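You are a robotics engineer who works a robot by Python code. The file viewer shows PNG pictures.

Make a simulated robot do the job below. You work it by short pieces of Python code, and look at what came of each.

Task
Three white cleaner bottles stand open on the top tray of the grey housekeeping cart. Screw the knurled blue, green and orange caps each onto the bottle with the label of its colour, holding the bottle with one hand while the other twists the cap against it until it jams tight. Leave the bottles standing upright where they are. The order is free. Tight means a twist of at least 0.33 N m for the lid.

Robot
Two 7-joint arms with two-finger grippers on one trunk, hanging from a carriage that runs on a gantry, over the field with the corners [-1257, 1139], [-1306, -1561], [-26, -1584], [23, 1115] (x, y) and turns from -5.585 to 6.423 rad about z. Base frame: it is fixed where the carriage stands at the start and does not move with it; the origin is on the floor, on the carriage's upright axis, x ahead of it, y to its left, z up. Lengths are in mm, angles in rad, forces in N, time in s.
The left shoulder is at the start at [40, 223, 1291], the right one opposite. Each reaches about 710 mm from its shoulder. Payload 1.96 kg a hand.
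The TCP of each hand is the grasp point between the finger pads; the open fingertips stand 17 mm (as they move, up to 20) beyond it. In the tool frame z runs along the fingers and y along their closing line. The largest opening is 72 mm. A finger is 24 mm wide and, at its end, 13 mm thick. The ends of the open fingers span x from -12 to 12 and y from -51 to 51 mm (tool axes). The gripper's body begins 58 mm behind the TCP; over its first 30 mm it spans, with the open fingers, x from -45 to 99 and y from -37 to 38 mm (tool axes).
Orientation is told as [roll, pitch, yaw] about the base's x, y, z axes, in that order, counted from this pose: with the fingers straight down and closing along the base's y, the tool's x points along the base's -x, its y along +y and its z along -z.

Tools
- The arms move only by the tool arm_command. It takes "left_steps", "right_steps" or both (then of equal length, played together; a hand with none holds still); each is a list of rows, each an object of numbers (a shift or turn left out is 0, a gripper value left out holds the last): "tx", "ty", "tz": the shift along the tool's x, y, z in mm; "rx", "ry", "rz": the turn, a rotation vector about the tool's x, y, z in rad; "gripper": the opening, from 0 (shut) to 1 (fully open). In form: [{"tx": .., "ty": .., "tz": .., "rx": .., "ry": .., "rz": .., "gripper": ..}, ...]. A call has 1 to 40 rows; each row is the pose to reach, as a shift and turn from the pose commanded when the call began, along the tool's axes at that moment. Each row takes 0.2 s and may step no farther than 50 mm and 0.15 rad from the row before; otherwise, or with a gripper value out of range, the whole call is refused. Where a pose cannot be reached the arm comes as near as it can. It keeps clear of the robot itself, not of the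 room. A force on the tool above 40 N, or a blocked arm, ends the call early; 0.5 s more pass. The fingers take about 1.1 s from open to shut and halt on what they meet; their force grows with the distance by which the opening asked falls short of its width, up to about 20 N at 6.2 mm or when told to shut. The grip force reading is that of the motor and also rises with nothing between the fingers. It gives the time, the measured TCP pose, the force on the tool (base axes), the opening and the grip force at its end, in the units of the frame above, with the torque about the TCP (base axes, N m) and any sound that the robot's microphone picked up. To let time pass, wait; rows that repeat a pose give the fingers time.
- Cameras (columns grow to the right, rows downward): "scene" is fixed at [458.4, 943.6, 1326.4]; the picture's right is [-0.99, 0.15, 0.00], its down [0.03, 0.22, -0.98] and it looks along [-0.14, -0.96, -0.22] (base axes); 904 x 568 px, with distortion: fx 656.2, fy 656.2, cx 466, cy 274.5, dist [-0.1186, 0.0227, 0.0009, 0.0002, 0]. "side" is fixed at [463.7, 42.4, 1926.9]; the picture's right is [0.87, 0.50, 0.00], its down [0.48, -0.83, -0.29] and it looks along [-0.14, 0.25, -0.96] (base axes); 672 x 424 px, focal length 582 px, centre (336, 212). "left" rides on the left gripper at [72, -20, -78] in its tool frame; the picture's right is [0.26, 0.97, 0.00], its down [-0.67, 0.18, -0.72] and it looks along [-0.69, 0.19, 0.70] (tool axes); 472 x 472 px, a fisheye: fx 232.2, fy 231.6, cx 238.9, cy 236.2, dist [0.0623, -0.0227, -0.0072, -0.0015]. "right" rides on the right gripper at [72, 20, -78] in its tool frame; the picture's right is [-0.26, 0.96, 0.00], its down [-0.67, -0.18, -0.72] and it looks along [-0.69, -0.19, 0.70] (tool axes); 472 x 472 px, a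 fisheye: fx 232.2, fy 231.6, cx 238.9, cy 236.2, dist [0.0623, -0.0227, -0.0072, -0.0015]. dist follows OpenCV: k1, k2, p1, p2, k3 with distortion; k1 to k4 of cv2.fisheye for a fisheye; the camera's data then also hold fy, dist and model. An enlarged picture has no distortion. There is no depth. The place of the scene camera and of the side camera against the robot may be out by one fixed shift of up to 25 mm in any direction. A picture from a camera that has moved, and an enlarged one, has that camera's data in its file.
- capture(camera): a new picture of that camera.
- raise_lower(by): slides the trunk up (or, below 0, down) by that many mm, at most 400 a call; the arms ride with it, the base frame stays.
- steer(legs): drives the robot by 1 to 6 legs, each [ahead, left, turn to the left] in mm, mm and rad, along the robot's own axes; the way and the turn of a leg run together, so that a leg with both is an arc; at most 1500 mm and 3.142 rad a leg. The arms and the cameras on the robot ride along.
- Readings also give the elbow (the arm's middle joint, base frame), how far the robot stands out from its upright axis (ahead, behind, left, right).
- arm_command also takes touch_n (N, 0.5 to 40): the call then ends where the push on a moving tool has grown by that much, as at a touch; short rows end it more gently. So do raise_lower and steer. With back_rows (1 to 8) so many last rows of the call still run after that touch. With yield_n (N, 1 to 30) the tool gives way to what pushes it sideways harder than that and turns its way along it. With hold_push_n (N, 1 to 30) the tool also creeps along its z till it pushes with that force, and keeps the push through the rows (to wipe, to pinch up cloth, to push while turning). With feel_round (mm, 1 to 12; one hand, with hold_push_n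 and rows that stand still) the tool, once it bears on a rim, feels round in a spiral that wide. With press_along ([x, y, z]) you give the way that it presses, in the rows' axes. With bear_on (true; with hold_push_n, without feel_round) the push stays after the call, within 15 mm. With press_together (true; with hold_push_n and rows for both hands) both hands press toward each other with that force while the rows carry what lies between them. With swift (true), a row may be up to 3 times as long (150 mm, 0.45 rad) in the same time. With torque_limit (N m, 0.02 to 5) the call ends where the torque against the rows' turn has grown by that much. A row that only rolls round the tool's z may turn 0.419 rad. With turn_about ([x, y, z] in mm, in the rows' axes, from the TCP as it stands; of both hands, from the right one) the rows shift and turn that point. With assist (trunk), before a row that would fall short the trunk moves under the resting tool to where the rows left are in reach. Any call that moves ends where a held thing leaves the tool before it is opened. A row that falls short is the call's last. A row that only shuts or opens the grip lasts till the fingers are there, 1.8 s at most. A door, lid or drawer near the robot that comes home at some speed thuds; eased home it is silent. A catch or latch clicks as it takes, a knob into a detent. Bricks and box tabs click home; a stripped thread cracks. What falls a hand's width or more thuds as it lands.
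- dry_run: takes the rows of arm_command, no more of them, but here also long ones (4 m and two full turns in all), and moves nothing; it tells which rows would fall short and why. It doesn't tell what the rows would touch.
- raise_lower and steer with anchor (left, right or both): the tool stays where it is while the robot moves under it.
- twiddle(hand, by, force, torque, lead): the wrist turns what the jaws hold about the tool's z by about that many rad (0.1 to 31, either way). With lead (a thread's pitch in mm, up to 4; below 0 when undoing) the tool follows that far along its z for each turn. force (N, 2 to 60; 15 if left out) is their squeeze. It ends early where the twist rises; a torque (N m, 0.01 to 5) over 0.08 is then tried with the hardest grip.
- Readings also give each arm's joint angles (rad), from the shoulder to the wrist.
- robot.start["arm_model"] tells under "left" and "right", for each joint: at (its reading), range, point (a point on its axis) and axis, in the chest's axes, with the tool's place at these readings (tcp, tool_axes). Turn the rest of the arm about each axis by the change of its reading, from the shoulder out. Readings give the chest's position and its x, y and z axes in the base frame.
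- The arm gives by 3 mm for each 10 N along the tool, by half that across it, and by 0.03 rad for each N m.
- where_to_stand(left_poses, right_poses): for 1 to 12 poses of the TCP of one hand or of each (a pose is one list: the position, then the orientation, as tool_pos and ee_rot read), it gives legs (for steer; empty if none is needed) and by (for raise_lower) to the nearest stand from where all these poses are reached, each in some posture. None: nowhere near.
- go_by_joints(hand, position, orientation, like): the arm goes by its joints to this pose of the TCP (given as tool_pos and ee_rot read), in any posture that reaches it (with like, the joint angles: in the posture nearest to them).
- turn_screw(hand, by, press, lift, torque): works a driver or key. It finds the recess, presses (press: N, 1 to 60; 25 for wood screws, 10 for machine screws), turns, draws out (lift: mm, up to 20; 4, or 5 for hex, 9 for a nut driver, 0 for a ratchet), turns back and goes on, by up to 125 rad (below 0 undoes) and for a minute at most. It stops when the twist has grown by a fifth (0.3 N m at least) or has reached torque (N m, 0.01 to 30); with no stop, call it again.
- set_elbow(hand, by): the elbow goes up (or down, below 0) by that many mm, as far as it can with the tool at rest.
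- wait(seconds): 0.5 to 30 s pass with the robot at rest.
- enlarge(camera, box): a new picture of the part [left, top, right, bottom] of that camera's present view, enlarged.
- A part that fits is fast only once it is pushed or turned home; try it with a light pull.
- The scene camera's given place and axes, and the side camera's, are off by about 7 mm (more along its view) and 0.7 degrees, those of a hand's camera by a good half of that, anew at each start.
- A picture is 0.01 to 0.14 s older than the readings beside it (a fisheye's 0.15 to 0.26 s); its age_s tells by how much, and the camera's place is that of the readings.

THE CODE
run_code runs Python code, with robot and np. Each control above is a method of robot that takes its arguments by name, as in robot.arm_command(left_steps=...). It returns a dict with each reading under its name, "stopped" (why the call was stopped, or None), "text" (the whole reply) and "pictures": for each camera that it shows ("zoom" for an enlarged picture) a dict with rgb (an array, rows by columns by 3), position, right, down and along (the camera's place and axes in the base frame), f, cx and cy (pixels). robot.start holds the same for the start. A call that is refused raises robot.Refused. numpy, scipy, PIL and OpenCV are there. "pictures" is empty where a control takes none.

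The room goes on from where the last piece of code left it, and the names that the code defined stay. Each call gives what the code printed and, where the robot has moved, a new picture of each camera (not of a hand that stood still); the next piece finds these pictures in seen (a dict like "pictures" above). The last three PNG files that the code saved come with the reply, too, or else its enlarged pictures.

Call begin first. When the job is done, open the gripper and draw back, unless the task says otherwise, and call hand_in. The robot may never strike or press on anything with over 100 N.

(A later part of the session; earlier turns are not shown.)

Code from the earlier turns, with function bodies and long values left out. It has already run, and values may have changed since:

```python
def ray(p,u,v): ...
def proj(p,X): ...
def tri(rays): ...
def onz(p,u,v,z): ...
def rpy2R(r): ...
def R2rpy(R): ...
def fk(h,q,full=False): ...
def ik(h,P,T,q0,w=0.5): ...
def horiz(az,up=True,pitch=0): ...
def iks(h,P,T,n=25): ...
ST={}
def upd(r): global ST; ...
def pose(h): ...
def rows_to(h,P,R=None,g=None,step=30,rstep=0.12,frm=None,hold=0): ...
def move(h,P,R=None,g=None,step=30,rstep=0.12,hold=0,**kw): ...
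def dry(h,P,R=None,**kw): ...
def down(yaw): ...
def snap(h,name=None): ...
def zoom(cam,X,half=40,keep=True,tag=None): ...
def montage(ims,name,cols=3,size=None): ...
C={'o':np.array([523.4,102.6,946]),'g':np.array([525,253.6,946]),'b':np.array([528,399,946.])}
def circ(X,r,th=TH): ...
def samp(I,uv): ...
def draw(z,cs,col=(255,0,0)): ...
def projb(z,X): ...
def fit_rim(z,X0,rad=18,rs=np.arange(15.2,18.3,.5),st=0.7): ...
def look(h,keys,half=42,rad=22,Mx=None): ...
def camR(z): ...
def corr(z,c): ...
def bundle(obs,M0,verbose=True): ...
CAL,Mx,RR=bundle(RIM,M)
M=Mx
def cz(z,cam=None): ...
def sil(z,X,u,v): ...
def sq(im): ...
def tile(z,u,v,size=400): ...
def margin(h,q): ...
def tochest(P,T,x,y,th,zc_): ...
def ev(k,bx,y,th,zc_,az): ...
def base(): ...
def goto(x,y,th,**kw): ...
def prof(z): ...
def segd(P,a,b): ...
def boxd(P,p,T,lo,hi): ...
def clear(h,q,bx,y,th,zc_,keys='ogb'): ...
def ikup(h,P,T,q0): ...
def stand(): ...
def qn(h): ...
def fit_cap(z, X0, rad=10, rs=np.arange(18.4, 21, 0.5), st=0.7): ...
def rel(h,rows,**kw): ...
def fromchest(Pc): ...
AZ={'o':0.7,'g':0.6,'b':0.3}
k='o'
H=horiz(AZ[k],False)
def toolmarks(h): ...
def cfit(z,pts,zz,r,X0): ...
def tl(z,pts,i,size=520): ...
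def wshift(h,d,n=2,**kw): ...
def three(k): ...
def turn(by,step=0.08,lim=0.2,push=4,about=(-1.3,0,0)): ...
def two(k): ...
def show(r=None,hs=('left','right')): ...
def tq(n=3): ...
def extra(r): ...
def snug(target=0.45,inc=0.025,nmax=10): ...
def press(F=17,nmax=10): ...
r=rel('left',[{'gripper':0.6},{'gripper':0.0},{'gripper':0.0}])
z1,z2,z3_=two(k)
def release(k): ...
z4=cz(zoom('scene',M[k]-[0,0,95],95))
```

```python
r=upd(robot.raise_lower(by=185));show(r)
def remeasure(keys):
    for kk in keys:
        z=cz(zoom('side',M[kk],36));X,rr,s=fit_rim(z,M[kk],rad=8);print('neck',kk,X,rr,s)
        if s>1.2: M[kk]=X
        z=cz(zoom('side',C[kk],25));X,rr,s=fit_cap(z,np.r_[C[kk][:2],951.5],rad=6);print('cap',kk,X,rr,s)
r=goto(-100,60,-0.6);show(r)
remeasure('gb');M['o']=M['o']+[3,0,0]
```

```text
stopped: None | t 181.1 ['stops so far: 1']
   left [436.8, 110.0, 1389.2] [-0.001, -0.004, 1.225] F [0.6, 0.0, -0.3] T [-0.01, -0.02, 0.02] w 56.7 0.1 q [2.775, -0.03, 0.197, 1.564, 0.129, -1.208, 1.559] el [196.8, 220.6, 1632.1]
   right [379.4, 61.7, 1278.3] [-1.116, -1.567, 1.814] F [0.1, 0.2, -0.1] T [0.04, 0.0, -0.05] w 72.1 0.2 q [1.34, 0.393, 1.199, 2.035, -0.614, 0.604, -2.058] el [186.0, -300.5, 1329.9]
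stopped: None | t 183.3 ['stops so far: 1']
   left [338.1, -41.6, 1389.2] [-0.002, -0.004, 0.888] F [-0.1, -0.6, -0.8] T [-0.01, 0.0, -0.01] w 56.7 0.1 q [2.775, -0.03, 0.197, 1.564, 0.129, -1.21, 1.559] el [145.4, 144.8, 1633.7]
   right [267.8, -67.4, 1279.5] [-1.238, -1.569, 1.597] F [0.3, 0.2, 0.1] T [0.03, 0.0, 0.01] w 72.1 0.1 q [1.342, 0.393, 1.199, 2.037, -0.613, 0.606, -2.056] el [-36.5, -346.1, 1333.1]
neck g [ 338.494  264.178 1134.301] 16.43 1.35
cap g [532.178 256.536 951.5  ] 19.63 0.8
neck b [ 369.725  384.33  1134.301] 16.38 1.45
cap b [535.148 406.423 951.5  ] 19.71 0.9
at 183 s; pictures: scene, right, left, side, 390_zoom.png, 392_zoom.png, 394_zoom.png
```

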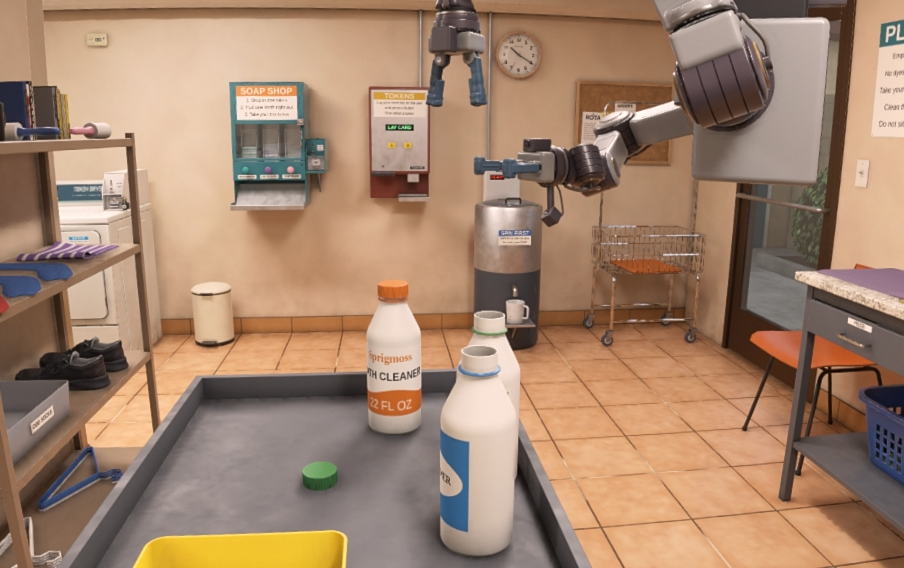

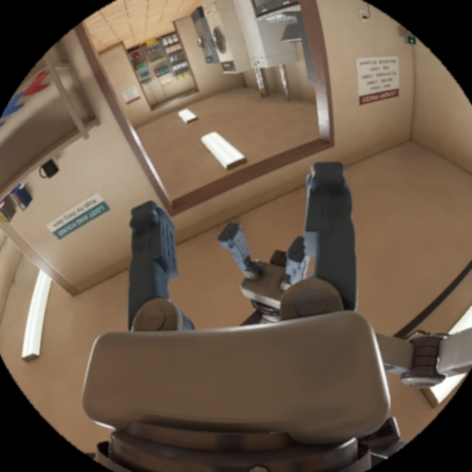

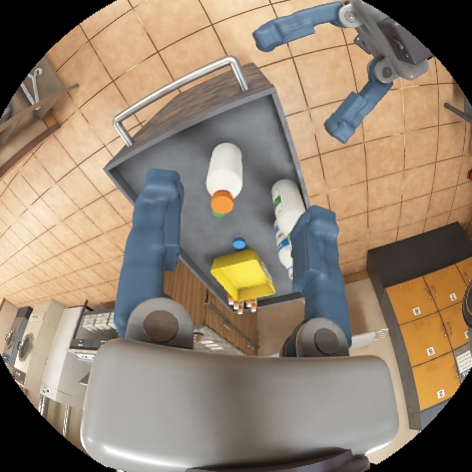

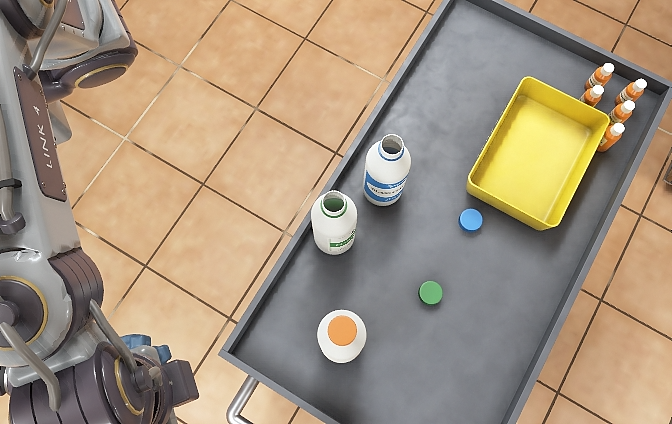

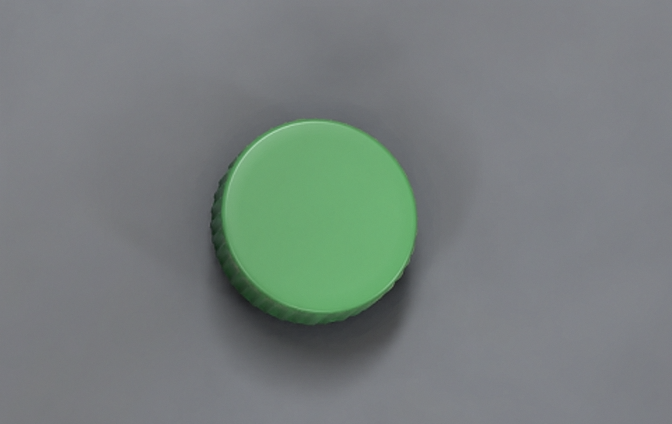

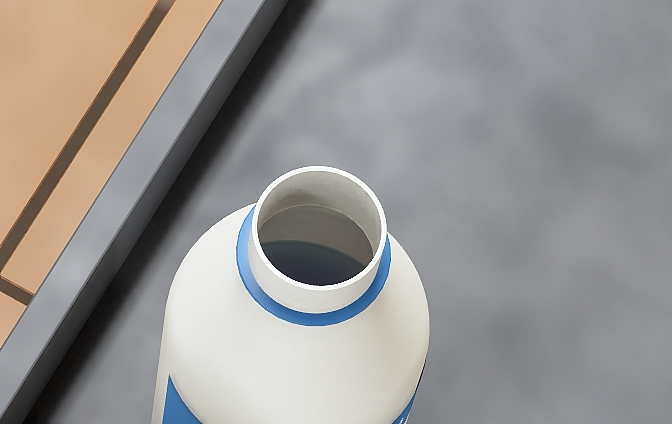

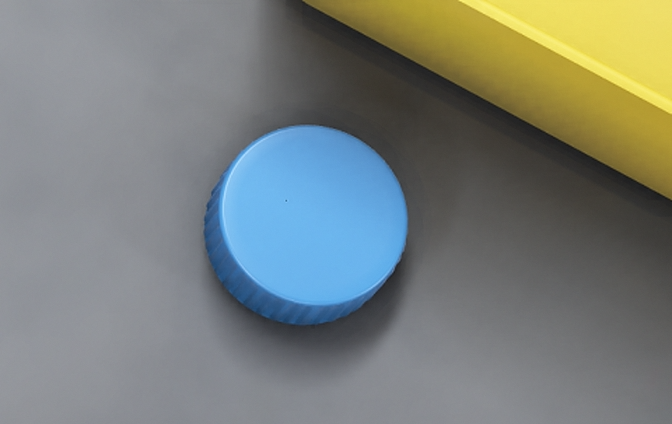

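```python
C['g']=np.array([532.2,256.3,951.5]);C['b']=np.array([535.1,406.4,951.5]);k='g'
r=goto(-12,300,-1.1);show(r);print(stand())
r=move('left',[*C[k][:2],1280],down(1.0));show(r,['left'])
r=move('left',[*C[k][:2],1160],down(np.pi/2),g=0.75);show(r,['left'])
r=move('left',[*C[k][:2],1020],down(np.pi/2),step=20);show(r,['left']);print(clear('left',qn('left'),*stand())[0])
zb_=cz(zoom('left',C[k],45));print(fit_cap(zb_,C[k]))
zs_=cz(zoom('scene',C[k]+[0,0,40],70))
montage([draw(zb_,[(zb_['X'],zb_['r'])]),sq(draw(zs_,[(C[k],20),(pose('left')[0],1)]))],'m.png',3,500)
```

```text
stopped: None | t 186.7 ['stops so far: 1']
   left [323.8, 12.0, 1389.2] [-0.002, -0.003, 0.39] F [0.1, 0.2, -1.0] T [0.02, -0.02, 0.04] w 56.7 0.0 q [2.775, -0.03, 0.197, 1.564, 0.129, -1.21, 1.559] el [246.9, 266.4, 1632.1]
   right [249.4, 22.3, 1278.7] [-1.215, -1.567, 1.076] F [-0.1, 0.4, 0.2] T [0.0, -0.02, 0.03] w 72.1 0.0 q [1.342, 0.393, 1.199, 2.037, -0.613, 0.606, -2.056] el [-150.2, -74.6, 1331.3]
(np.float64(-14.8), np.float64(310.2), np.float64(-1.097), 1398.1)
stopped: None | t 189.7 ["left joints allow a turn about the tool's z of: [4.712, -1.92]", 'stops so far: 1']
   left [533.8, 254.2, 1280.1] [0.001, 0.003, 1.0] F [0.0, 0.6, 0.2] T [-0.01, 0.01, 0.01] w 56.7 0.2 q [2.885, 0.401, -0.574, 1.888, 0.257, -0.801, 1.244] el [342.9, 356.0, 1619.8]
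stopped: None | t 192.0 ["left joints allow a turn about the tool's z of: [5.411, -1.396]", 'stops so far: 1']
   left [532.8, 257.5, 1160.4] [-0.005, -0.005, 1.567] F [0.4, 0.7, 0.1] T [-0.01, 0.0, 0.0] w 53.7 0.1 q [2.635, 0.674, -0.438, 1.892, 0.33, -0.449, 1.777] el [408.0, 350.0, 1554.2]
stopped: None | t 194.0 ["left joints allow a turn about the tool's z of: [5.76, -1.571]", 'stops so far: 1']
   left [531.7, 255.5, 1020.4] [0.0, 0.001, 1.568] F [0.2, 0.0, -1.2] T [0.0, -0.02, 0.01] w 53.7 0.0 q [2.014, 0.834, -0.131, 1.627, 0.202, -0.237, 1.792] el [451.9, 317.2, 1446.8]
{'o': ('cam', 35), 'g': ('body', 116), 'b': ('body', 112)}
(array([532.685, 254.385, 951.5  ]), np.float64(19.44), np.float64(0.71))
at 194 s; pictures: scene, right, left, side, m.png
```

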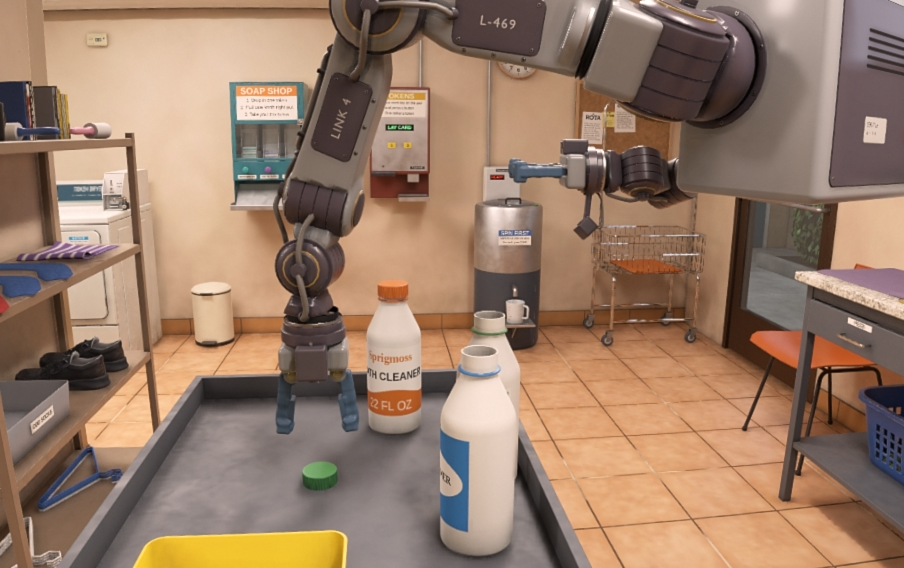

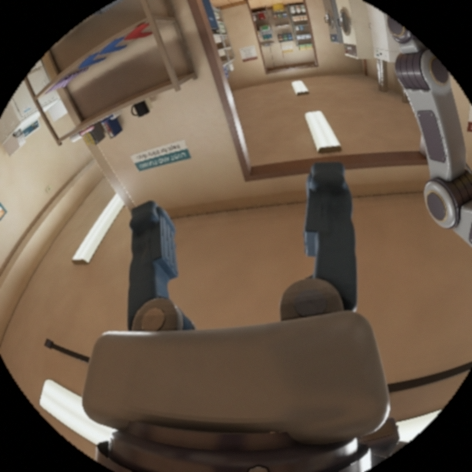

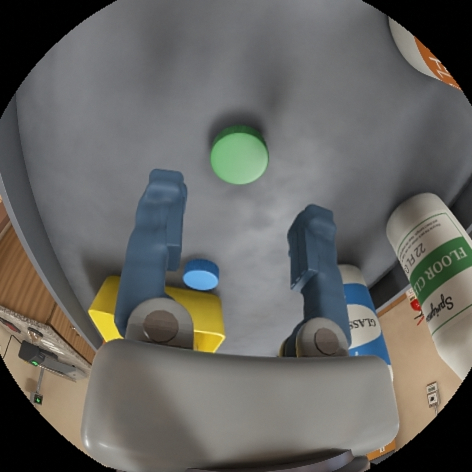

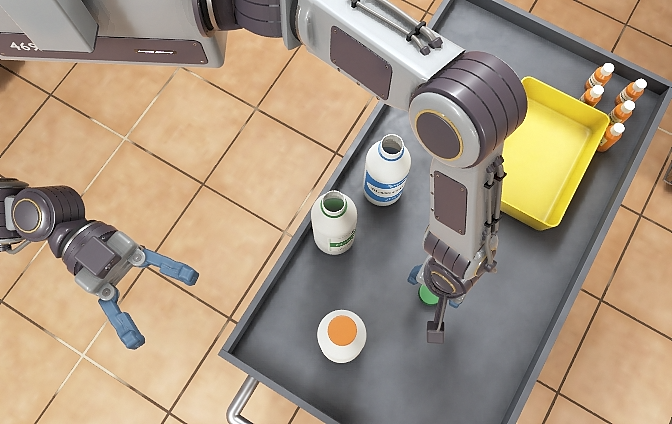

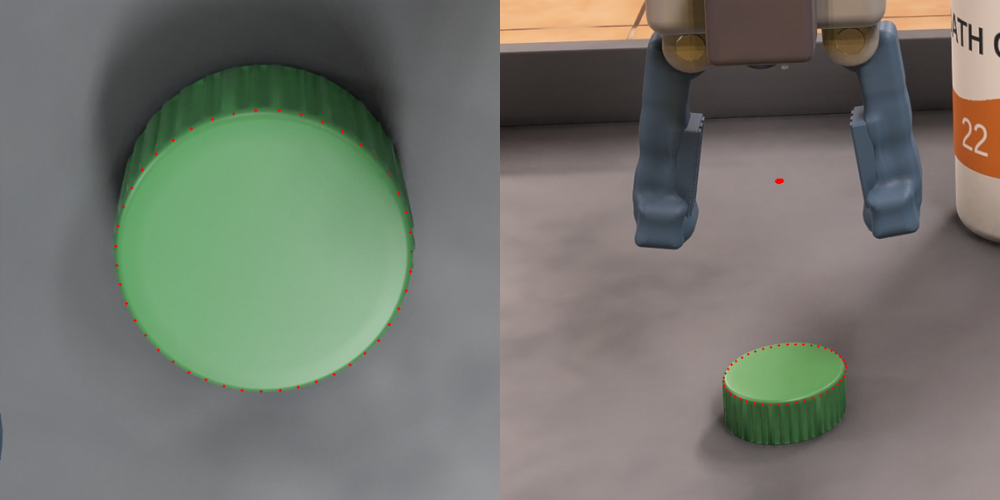

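```python
r=move('left',[532.3,255.3,975],down(np.pi/2),step=10,touch_n=3);show(r,['left'])
zb_=cz(zoom('left',C[k],70));X,rr,s=fit_cap(zb_,C[k]);print(X,rr,s)
d=X-pose('left')[0];print(d)
r=wshift('left',[0.6*d[0],0.6*d[1],-14],3,touch_n=3);show(r,['left'])
r=rel('left',[{'tz':1.0*i} for i in range(1,13)],touch_n=2.5);show(r,['left'])
zs_=cz(zoom('scene',C[k]+[0,0,10],50));zl=cz(zoom('left',C[k],80))
montage([sq(zs_),zl],'m.png',3,560)
```

```text
stopped: None | t 196.3 ["left joints allow a turn about the tool's z of: [6.109, -1.571]", 'stops so far: 1']
   left [532.3, 255.5, 974.9] [0.0, 0.001, 1.578] F [-0.3, 0.6, -0.9] T [0.0, 0.05, -0.04] w 53.7 0.1 q [1.77, 0.827, -0.007, 1.482, 0.141, -0.222, 1.824] el [456.6, 306.8, 1410.4]
[533.791 254.999 951.5  ] 19.22 0.6
[  1.491  -0.501 -23.4  ]
stopped: None | t 197.4 ["left joints allow a turn about the tool's z of: [6.283, -1.571]", 'stops so far: 1']
   left [532.3, 254.1, 960.1] [0.0, -0.001, 1.577] F [-0.1, 0.6, 0.1] T [0.01, 0.02, 0.02] w 53.7 0.0 q [1.688, 0.817, 0.033, 1.421, 0.12, -0.229, 1.836] el [453.7, 302.0, 1393.7]
stopped: stopped in row 9 (left hand): the force on the tool changed by as much as was asked; the commanded pose now lies on the row's line, as far along as the tool got | t 199.8 ["left joints allow a turn about the tool's z of: [6.283, -1.571]", 'stops so far: 1']
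   left [533.0, 254.7, 954.5] [0.0, 0.001, 1.577] F [-0.4, -0.1, 0.6] T [-0.02, 0.01, 0.04] w 53.7 0.2 q [1.656, 0.813, 0.049, 1.398, 0.112, -0.229, 1.84] el [453.6, 301.2, 1384.7]
at 200 s; pictures: scene, left, side, m.png
```

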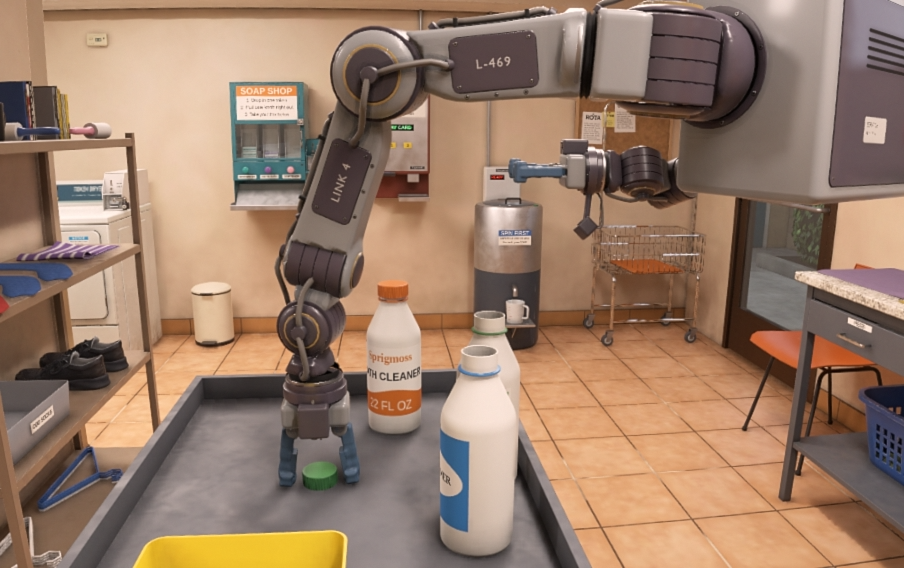

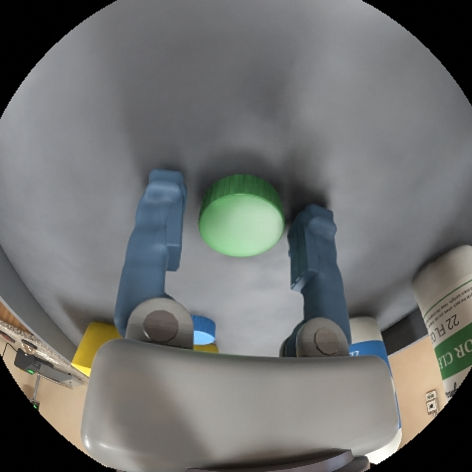

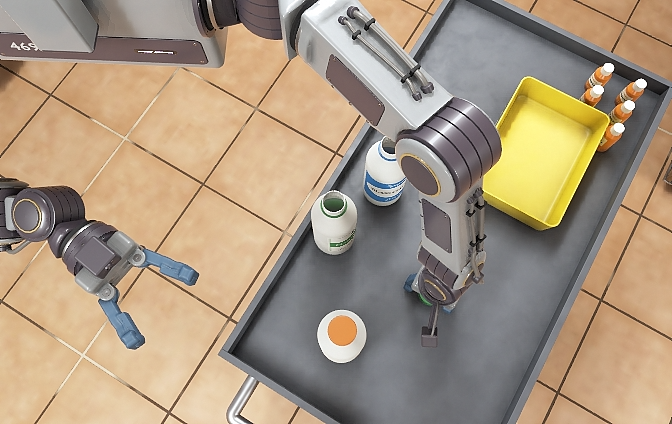

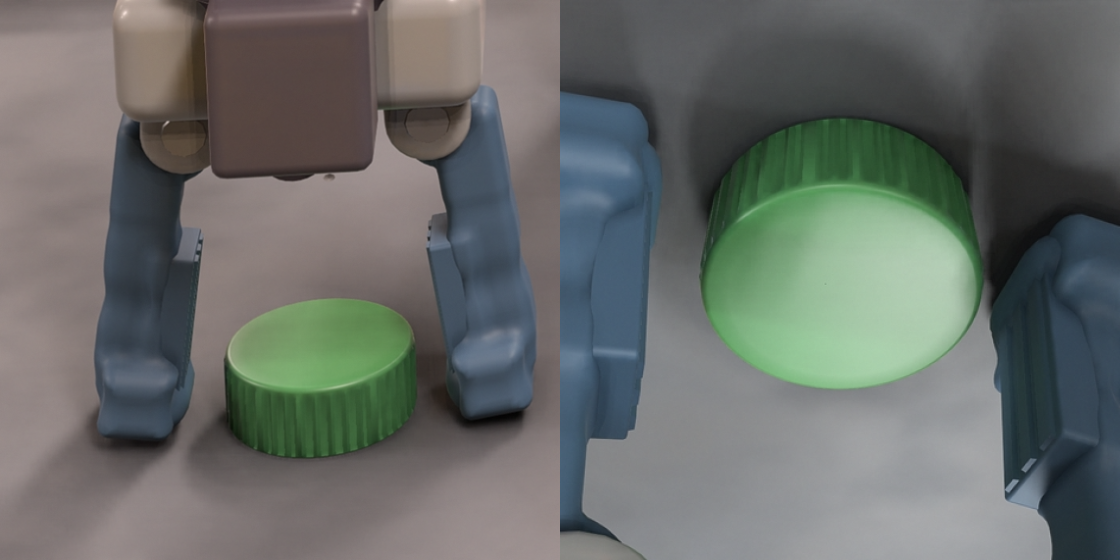

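```python
r=rel('left',[{'tz':-1.3},{'tz':-1.3,'tx':-0.8},{'tz':-1.3,'tx':-0.8}]);show(r,['left'])
r=rel('left',[{'gripper':0.0}]*3);show(r,['left'])
r=rel('left',[{'tz':-5*i} for i in range(1,7)],touch_n=5);show(r,['left'])
zl=cz(zoom('left',pose('left')[0]-[0,0,5],80))
assert 37<ST['left_gripper_width']<41
p,T=pose('left')
r=move('left',[p[0],p[1],1200],T,step=20);show(r,['left'])
P=fromchest([410,300,20]);print(dry('left',P,down(2.2+base()[2])))
r=move('left',P,down(2.2+base()[2]));show(r,['left'])
r=goto(-112,260,-0.36);show(r);print(stand())
montage([zl],'m.png')
```

```text
stopped: None | t 200.6 ["left joints allow a turn about the tool's z of: [6.283, -1.571]", 'stops so far: 1']
   left [533.8, 256.1, 956.4] [0.002, 0.002, 1.577] F [-0.2, 0.9, -0.1] T [-0.02, 0.02, 0.0] w 53.7 0.0 q [1.662, 0.817, 0.045, 1.403, 0.112, -0.229, 1.836] el [452.7, 299.3, 1383.9]
stopped: None | t 201.9 ["left joints allow a turn about the tool's z of: [6.283, -1.571]", 'stops so far: 1']
   left [533.7, 256.3, 956.3] [0.002, 0.002, 1.577] F [-0.4, -0.6, -0.6] T [0.05, -0.03, -0.01] w 38.7 19.7 q [1.66, 0.817, 0.045, 1.403, 0.112, -0.227, 1.836] el [454.4, 301.5, 1387.6]
stopped: None | t 203.6 ["left joints allow a turn about the tool's z of: [5.934, -1.571]", 'stops so far: 1']
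   left [535.1, 254.9, 985.0] [0.002, 0.002, 1.577] F [0.3, 0.5, -0.9] T [0.0, 0.02, 0.0] w 38.7 0.1 q [1.826, 0.838, -0.028, 1.51, 0.162, -0.229, 1.81] el [454.5, 308.1, 1414.1]
stopped: None | t 206.4 ["left joints allow a turn about the tool's z of: [5.236, -1.396]", 'stops so far: 1']
   left [534.5, 255.4, 1199.2] [0.001, 0.002, 1.577] F [-0.3, 0.4, 1.1] T [-0.02, 0.0, -0.01] w 38.7 20.0 q [2.765, 0.642, -0.443, 1.897, 0.414, -0.548, 1.758] el [393.4, 362.8, 1578.9]
every row is in reach
stopped: None | t 209.0 ["left joints allow a turn about the tool's z of: [5.934, -1.92]", 'stops so far: 1']
   left [437.0, 82.1, 1417.2] [0.001, -0.001, 1.101] F [0.8, 0.2, -0.6] T [-0.05, 0.01, 0.0] w 38.7 19.7 q [2.824, 0.129, -0.017, 1.504, 0.447, -1.293, 1.71] el [279.7, 297.4, 1634.6]
stopped: None | t 211.9 ['stops so far: 1']
   left [376.2, 391.8, 1417.6] [0.003, -0.003, 1.835] F [0.3, 1.2, 0.3] T [0.01, 0.01, -0.01] w 38.7 20.0 q [2.826, 0.131, -0.017, 1.504, 0.447, -1.292, 1.71] el [119.8, 449.1, 1632.9]
   right [277.8, 222.8, 1279.5] [-1.283, -1.569, 1.872] F [-0.3, 0.3, -0.5] T [-0.04, 0.02, 0.01] w 72.1 0.1 q [1.342, 0.391, 1.199, 2.037, -0.614, 0.607, -2.056] el [44.8, -119.0, 1332.9]
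(np.float64(-114.6), np.float64(259.3), np.float64(-0.368), 1398.5)
at 212 s; pictures: scene, right, left, side, m.png
```

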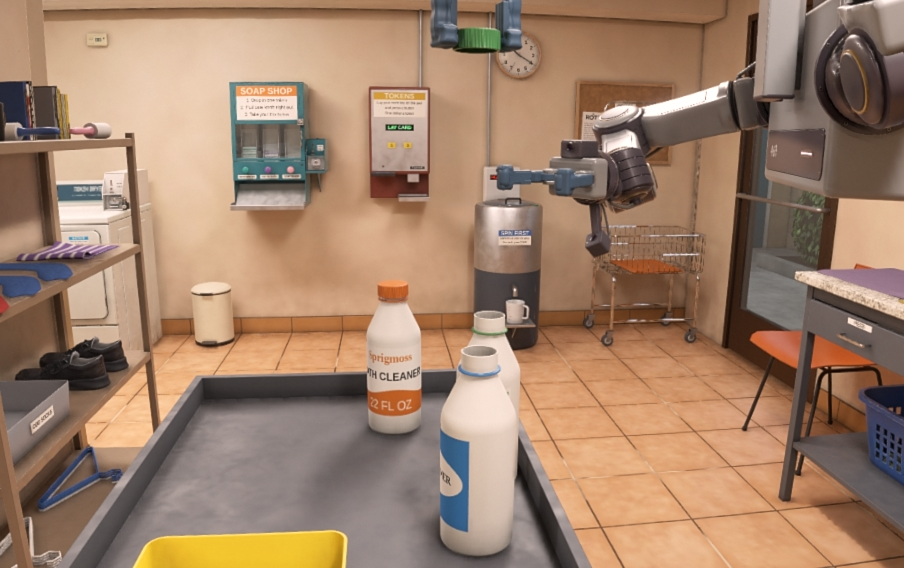

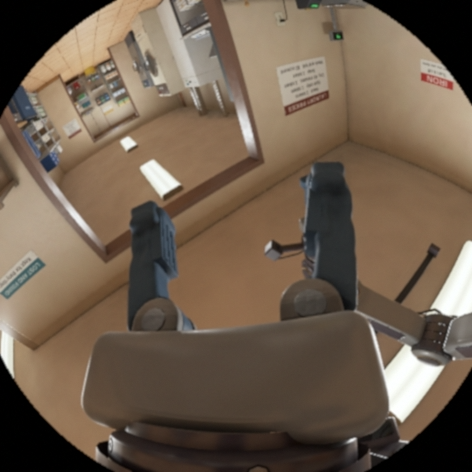

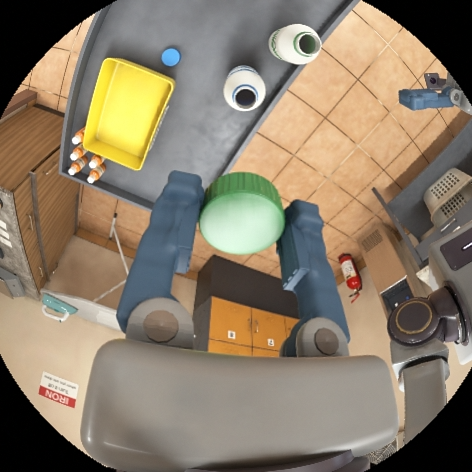

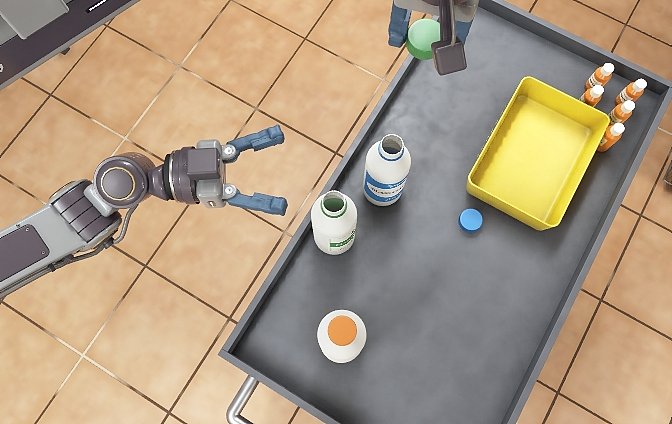

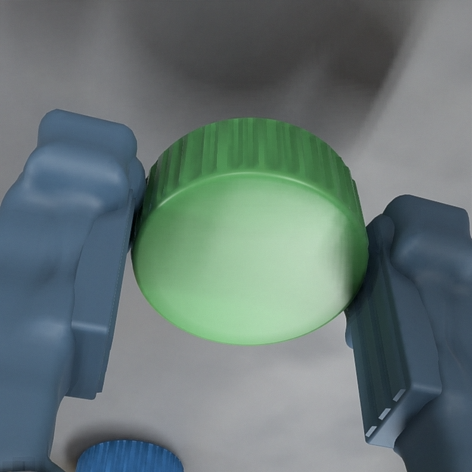

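```python
r=upd(robot.raise_lower(by=-183));show(r)
AZ['g']=0.59;H=horiz(AZ[k],False);P=np.r_[M[k][:2],1093.5]
r=move('right',P-55*H[:,2],H,step=8,touch_n=3,hold=1);show(r,['right']);print(clear('right',qn('right'),*stand())[0])
z1=cz(zoom('side',P-25*H[:,2],60))
r=move('right',P+1.5*H[:,2],H,step=5,touch_n=2.0);show(r,['right']);print(pose('right')[1]);print(clear('right',qn('right'),*stand())[0])
z2=cz(zoom('side',P,45));z3_=cz(zoom('right',P,120))
print(fit_rim(z2,M[k],rad=5))
montage([sq(z1),sq(draw(z2,toolmarks('right')+[(M[k],RR)])),z3_],'m.png',3,520)
```

```text
stopped: None | t 214.9 ['stops so far: 1']
   left [378.4, 390.3, 1236.6] [0.003, -0.004, 1.835] F [-0.2, 0.5, -0.3] T [0.0, 0.0, 0.0] w 38.7 19.5 q [2.824, 0.129, -0.017, 1.503, 0.447, -1.295, 1.71] el [120.3, 447.3, 1450.4]
   right [278.9, 220.8, 1097.0] [-1.218, -1.565, 1.806] F [0.4, 0.8, 0.1] T [0.04, 0.0, -0.02] w 72.1 0.1 q [1.346, 0.391, 1.197, 2.035, -0.613, 0.607, -2.053] el [45.3, -118.7, 1150.1]
stopped: None | t 216.1 ["right joints allow a turn about the tool's z of: [5.934, -1.745]", 'stops so far: 1']
   right [292.5, 234.1, 1092.3] [-1.527, -1.568, 2.114] F [0.6, 0.2, -0.1] T [0.0, -0.01, -0.01] w 72.1 0.1 q [1.34, 0.328, 1.208, 1.955, -0.595, 0.6, -2.019] el [52.1, -107.2, 1144.1]
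{'o': ('cam', 149), 'g': ('cam', 82), 'b': ('cam', 178)}
stopped: None | t 219.0 ["right joints allow a turn about the tool's z of: [4.014, -2.094]", 'stops so far: 1']
   right [339.1, 265.3, 1094.5] [2.503, -1.563, -1.912] F [-0.1, 0.7, 0.3] T [-0.01, 0.01, -0.02] w 72.1 0.1 q [1.353, 0.155, 1.262, 1.691, -0.482, 0.55, -1.869] el [78.4, -68.7, 1151.6]
[[ 0.003 -0.557  0.83 ]
 [ 0.007  0.83   0.557]
 [-1.     0.005  0.006]]
{'o': ('body', 121), 'g': ('cam', 24), 'b': ('cam', 122)}
(array([ 338.49 ,  264.082, 1134.301]), np.float64(16.4), np.float64(1.43))
at 219 s; pictures: scene, right, left, side, m.png
```

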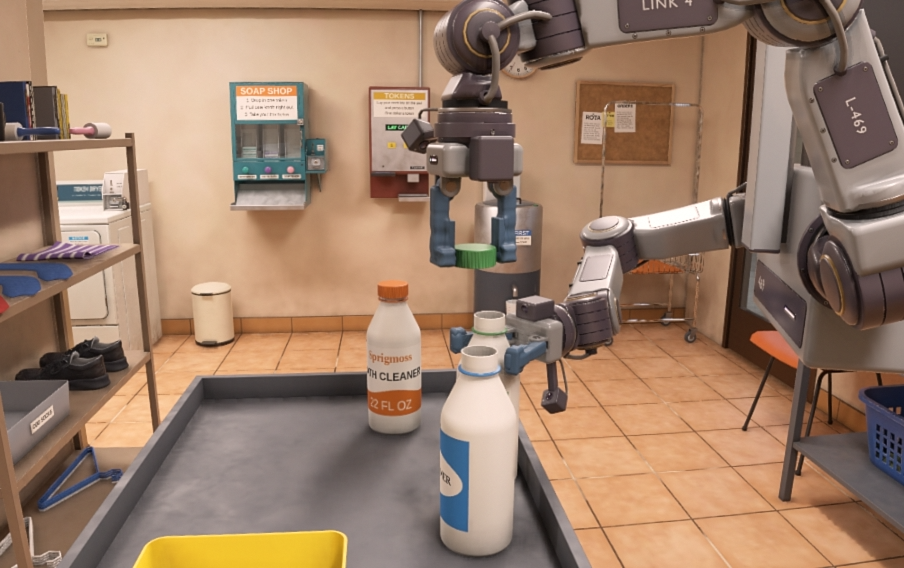

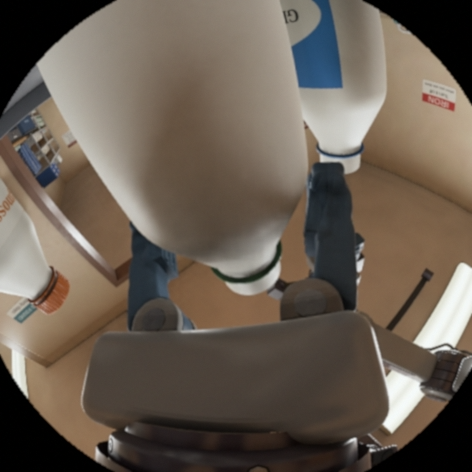

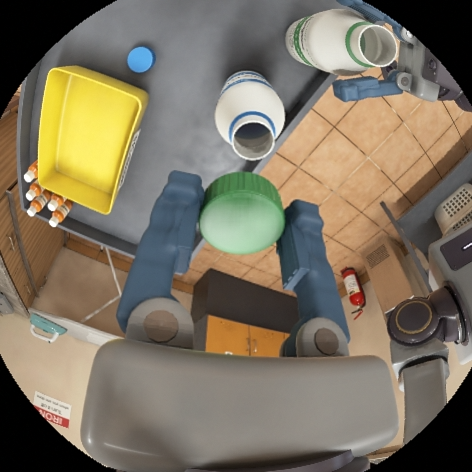

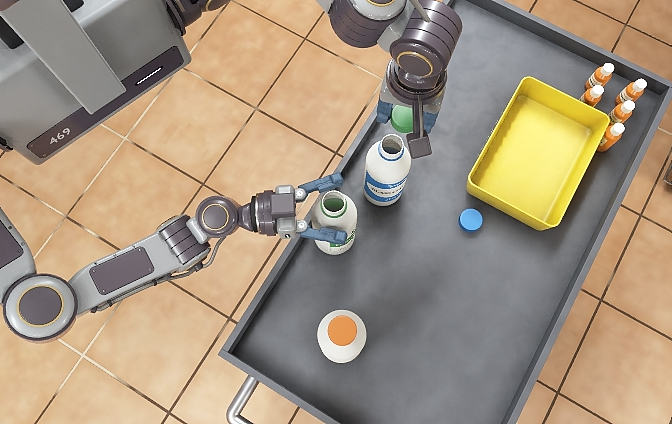

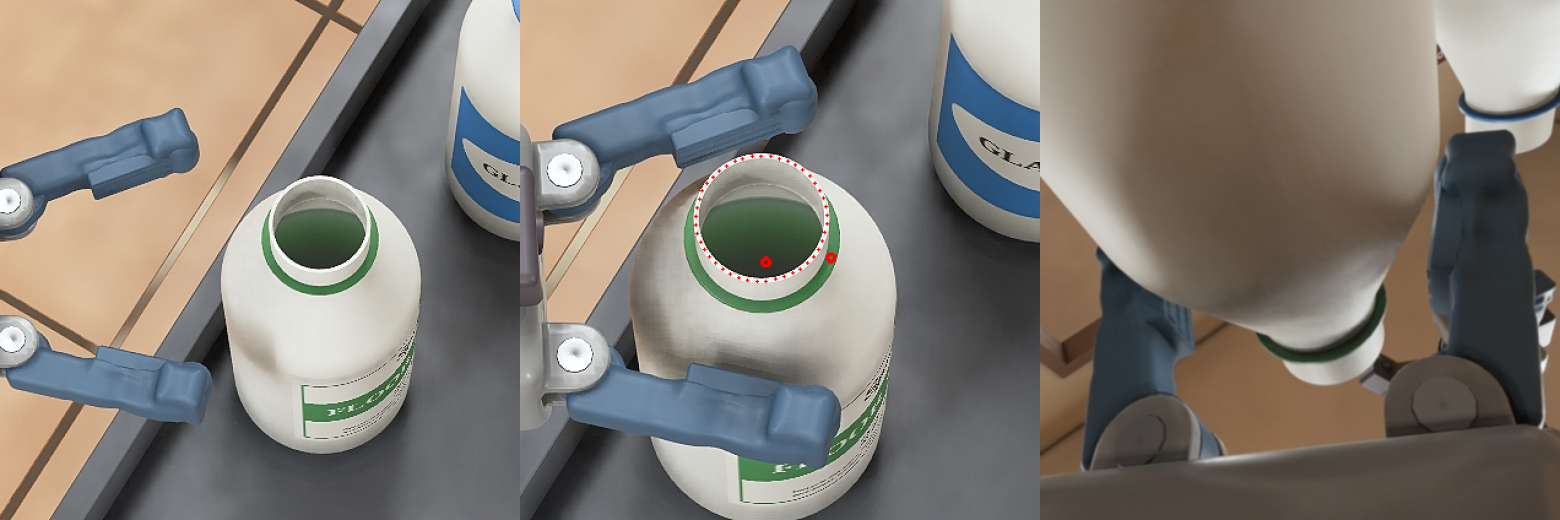

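```python
r=rel('right',[{'tx':1.0,'gripper':g} for g in (1,0.95,0.9,0.86,0.82,0.78,0.74,0.7,0.6,0.3,0.0,0.0)]);show(r,['right'])
z2=cz(zoom('side',P,45));X,rr,s=fit_rim(z2,M[k],rad=6);print(X,rr,s);M[k]=X
YAW=1.9
r=move('left',[*M[k][:2],1215],down(YAW),step=20);show(r,['left'])
r=move('left',[*M[k][:2],1165],down(YAW),step=8,touch_n=3);show(r)
z1,z2,z3_=three(k)
montage([sq(z1),z2,z3_],'m.png',3,520)
```

```text
stopped: None | t 222.1 ["right joints allow a turn about the tool's z of: [4.014, -2.094]", 'stops so far: 1']
   right [339.0, 264.6, 1092.5] [2.582, -1.565, -1.989] F [0.1, -1.3, -0.1] T [-0.03, -0.01, 0.0] w 58.4 18.6 q [1.34, 0.159, 1.276, 1.686, -0.473, 0.538, -1.88] el [79.6, -67.7, 1145.0]
[ 338.558  264.552 1134.301] 16.36 1.45
stopped: None | t 224.1 ["left joints allow a turn about the tool's z of: [4.887, -1.396]", 'stops so far: 1']
   left [336.6, 265.5, 1215.6] [0.002, 0.004, 1.9] F [-0.2, -0.4, -0.4] T [0.03, -0.03, 0.0] w 38.7 19.5 q [2.752, 0.054, 0.377, 1.531, 0.55, -1.211, 2.077] el [122.0, 413.7, 1446.7]
stopped: None | t 226.7 ["left joints allow a turn about the tool's z of: [3.84, -1.222]", 'stops so far: 1']
   left [339.8, 264.5, 1164.5] [-0.002, -0.003, 1.898] F [0.2, -0.8, -0.3] T [-0.01, 0.02, 0.01] w 38.7 19.6 q [2.669, 0.091, 0.408, 1.621, 0.543, -1.047, 2.117] el [138.9, 411.7, 1434.9]
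   right [339.0, 264.6, 1092.6] [2.632, -1.567, -2.04] F [-0.3, 0.0, 0.3] T [-0.03, -0.02, 0.0] w 58.4 18.2 q [1.34, 0.159, 1.276, 1.686, -0.473, 0.538, -1.88] el [75.9, -68.2, 1147.8]
at 227 s; pictures: scene, right, left, side, m.png
```

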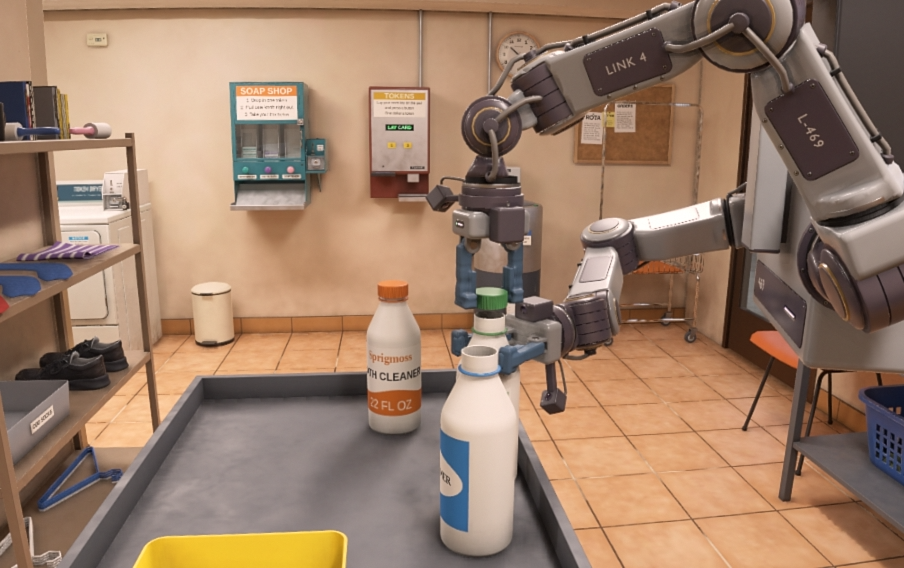

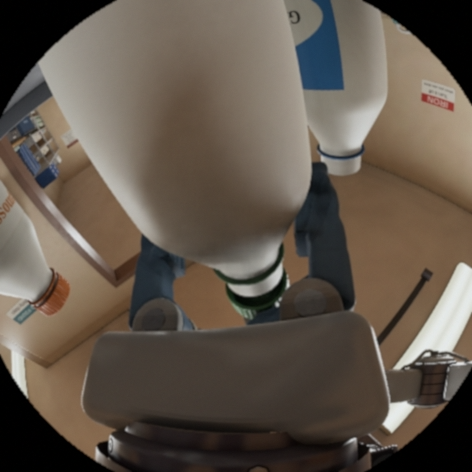

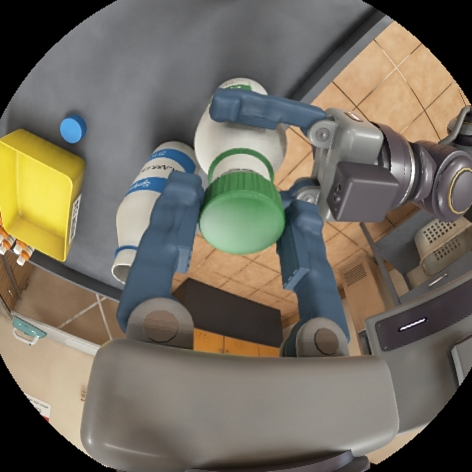

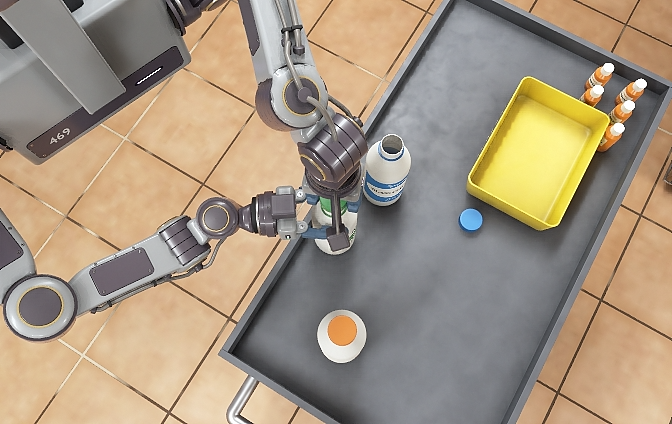

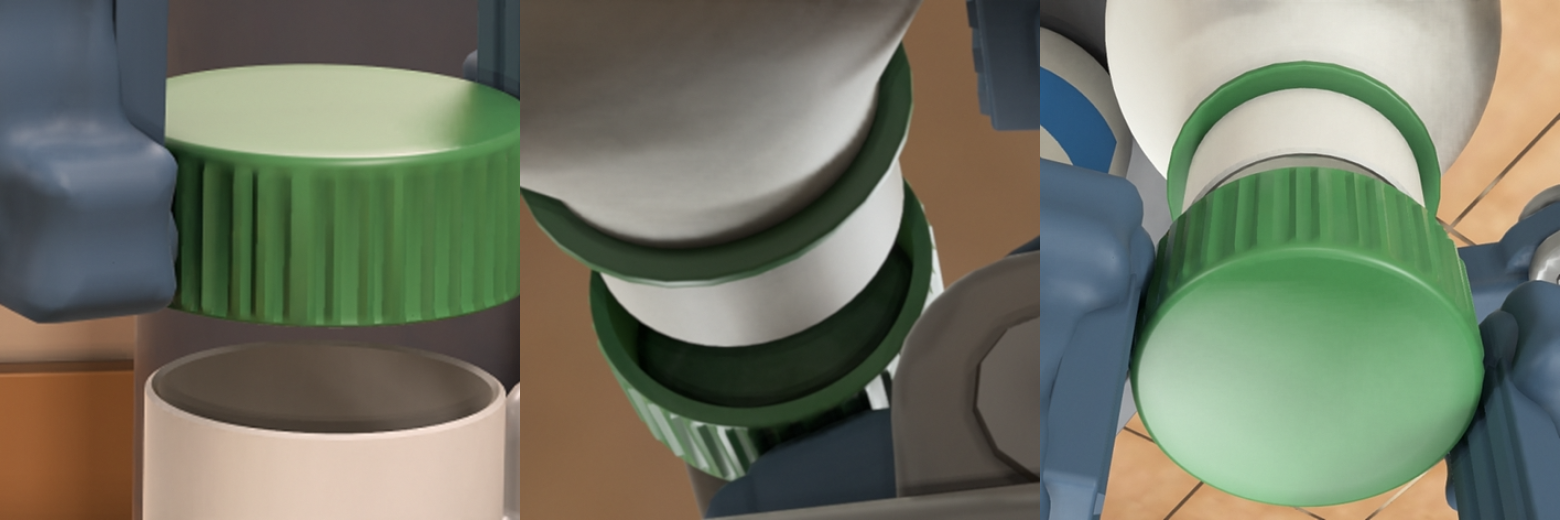

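```python
def offs(nk,cp,zs,zr):
    for z,a,b,i in zip(zs,nk,cp,range(3)):
        if not a: continue
        n,e=cfit(z,tl(z,a,i),M[k][2],17.0,M[k])
        print(z['cam'],n[:2],round(e,2),[(zz,(cfit(z,tl(z,b,i),zz,20.2,M[k])[0][:2]-n[:2]).round(1)) for zz in zr])
nk=[[(144,385),(506,393),(325,342),(325,436)],[(603,278),(650,325),(720,347),(790,336),(850,300),(895,240),(903,195)],[(1200,200),(1240,168),(1300,152),(1360,165),(1415,200)]]
cp=[[(180,308),(250,322),(330,327),(420,322),(500,305)],[(590,300),(610,360),(660,405),(730,427),(800,417),(860,385),(910,330),(931,260),(920,205)],[(1175,225),(1230,183),(1305,166),(1380,182),(1440,225)]]
offs(nk,cp,(z1,z2,z3_),(1143,1144,1145,1146))
z=cz(zoom('scene',M[k]+[0,0,8],34));montage([z],'m.png')
```

```text
scene [338.53  264.205] 0.61 [(1143, array([ -1.6, -10.2])), (1144, array([-0.9, -6.6])), (1145, array([-0.2, -3. ])), (1146, array([0.5, 0.6]))]
right [337.309 263.673] 0.36 [(1143, array([-0.2, -1.3])), (1144, array([ 0.2, -1.1])), (1145, array([ 0.7, -1. ])), (1146, array([ 1.1, -0.9]))]
left [338.133 266.327] 0.33 [(1143, array([-0.1,  0.2])), (1144, array([ 0.2, -0.3])), (1145, array([ 0.5, -0.7])), (1146, array([ 0.8, -1.1]))]
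at 227 s; pictures: m.png
```

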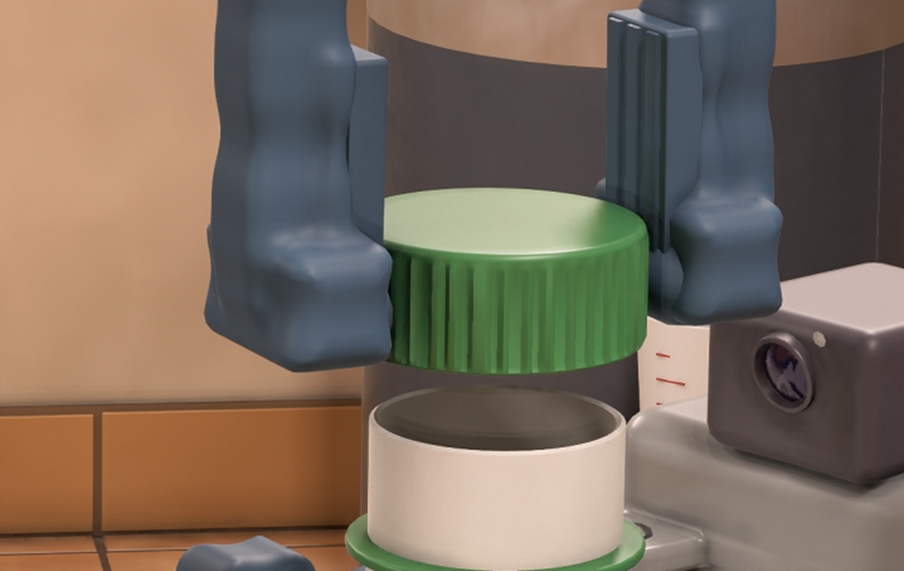

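```python
r=wshift('left',[-0.6,0.9,-9],4,touch_n=3);show(r,['left'])
def three(k):
    N=M[k]+[0,0,3]
    return cz(zoom('scene',N,30)),cz(zoom('right',N,45)),cz(zoom('left',N+[0,0,3],60))
z1,z2,z3_=three(k)
montage([sq(z1),z2,z3_],'m.png',3,520)
```

```text
stopped: None | t 228.1 ["left joints allow a turn about the tool's z of: [3.665, -1.222]", 'stops so far: 1']
   left [339.7, 265.4, 1155.1] [-0.002, -0.003, 1.898] F [0.0, -0.5, 0.2] T [0.0, 0.02, 0.01] w 38.7 19.2 q [2.658, 0.103, 0.412, 1.649, 0.541, -1.012, 2.124] el [148.1, 419.7, 1436.8]
at 228 s; pictures: scene, left, side, m.png
```

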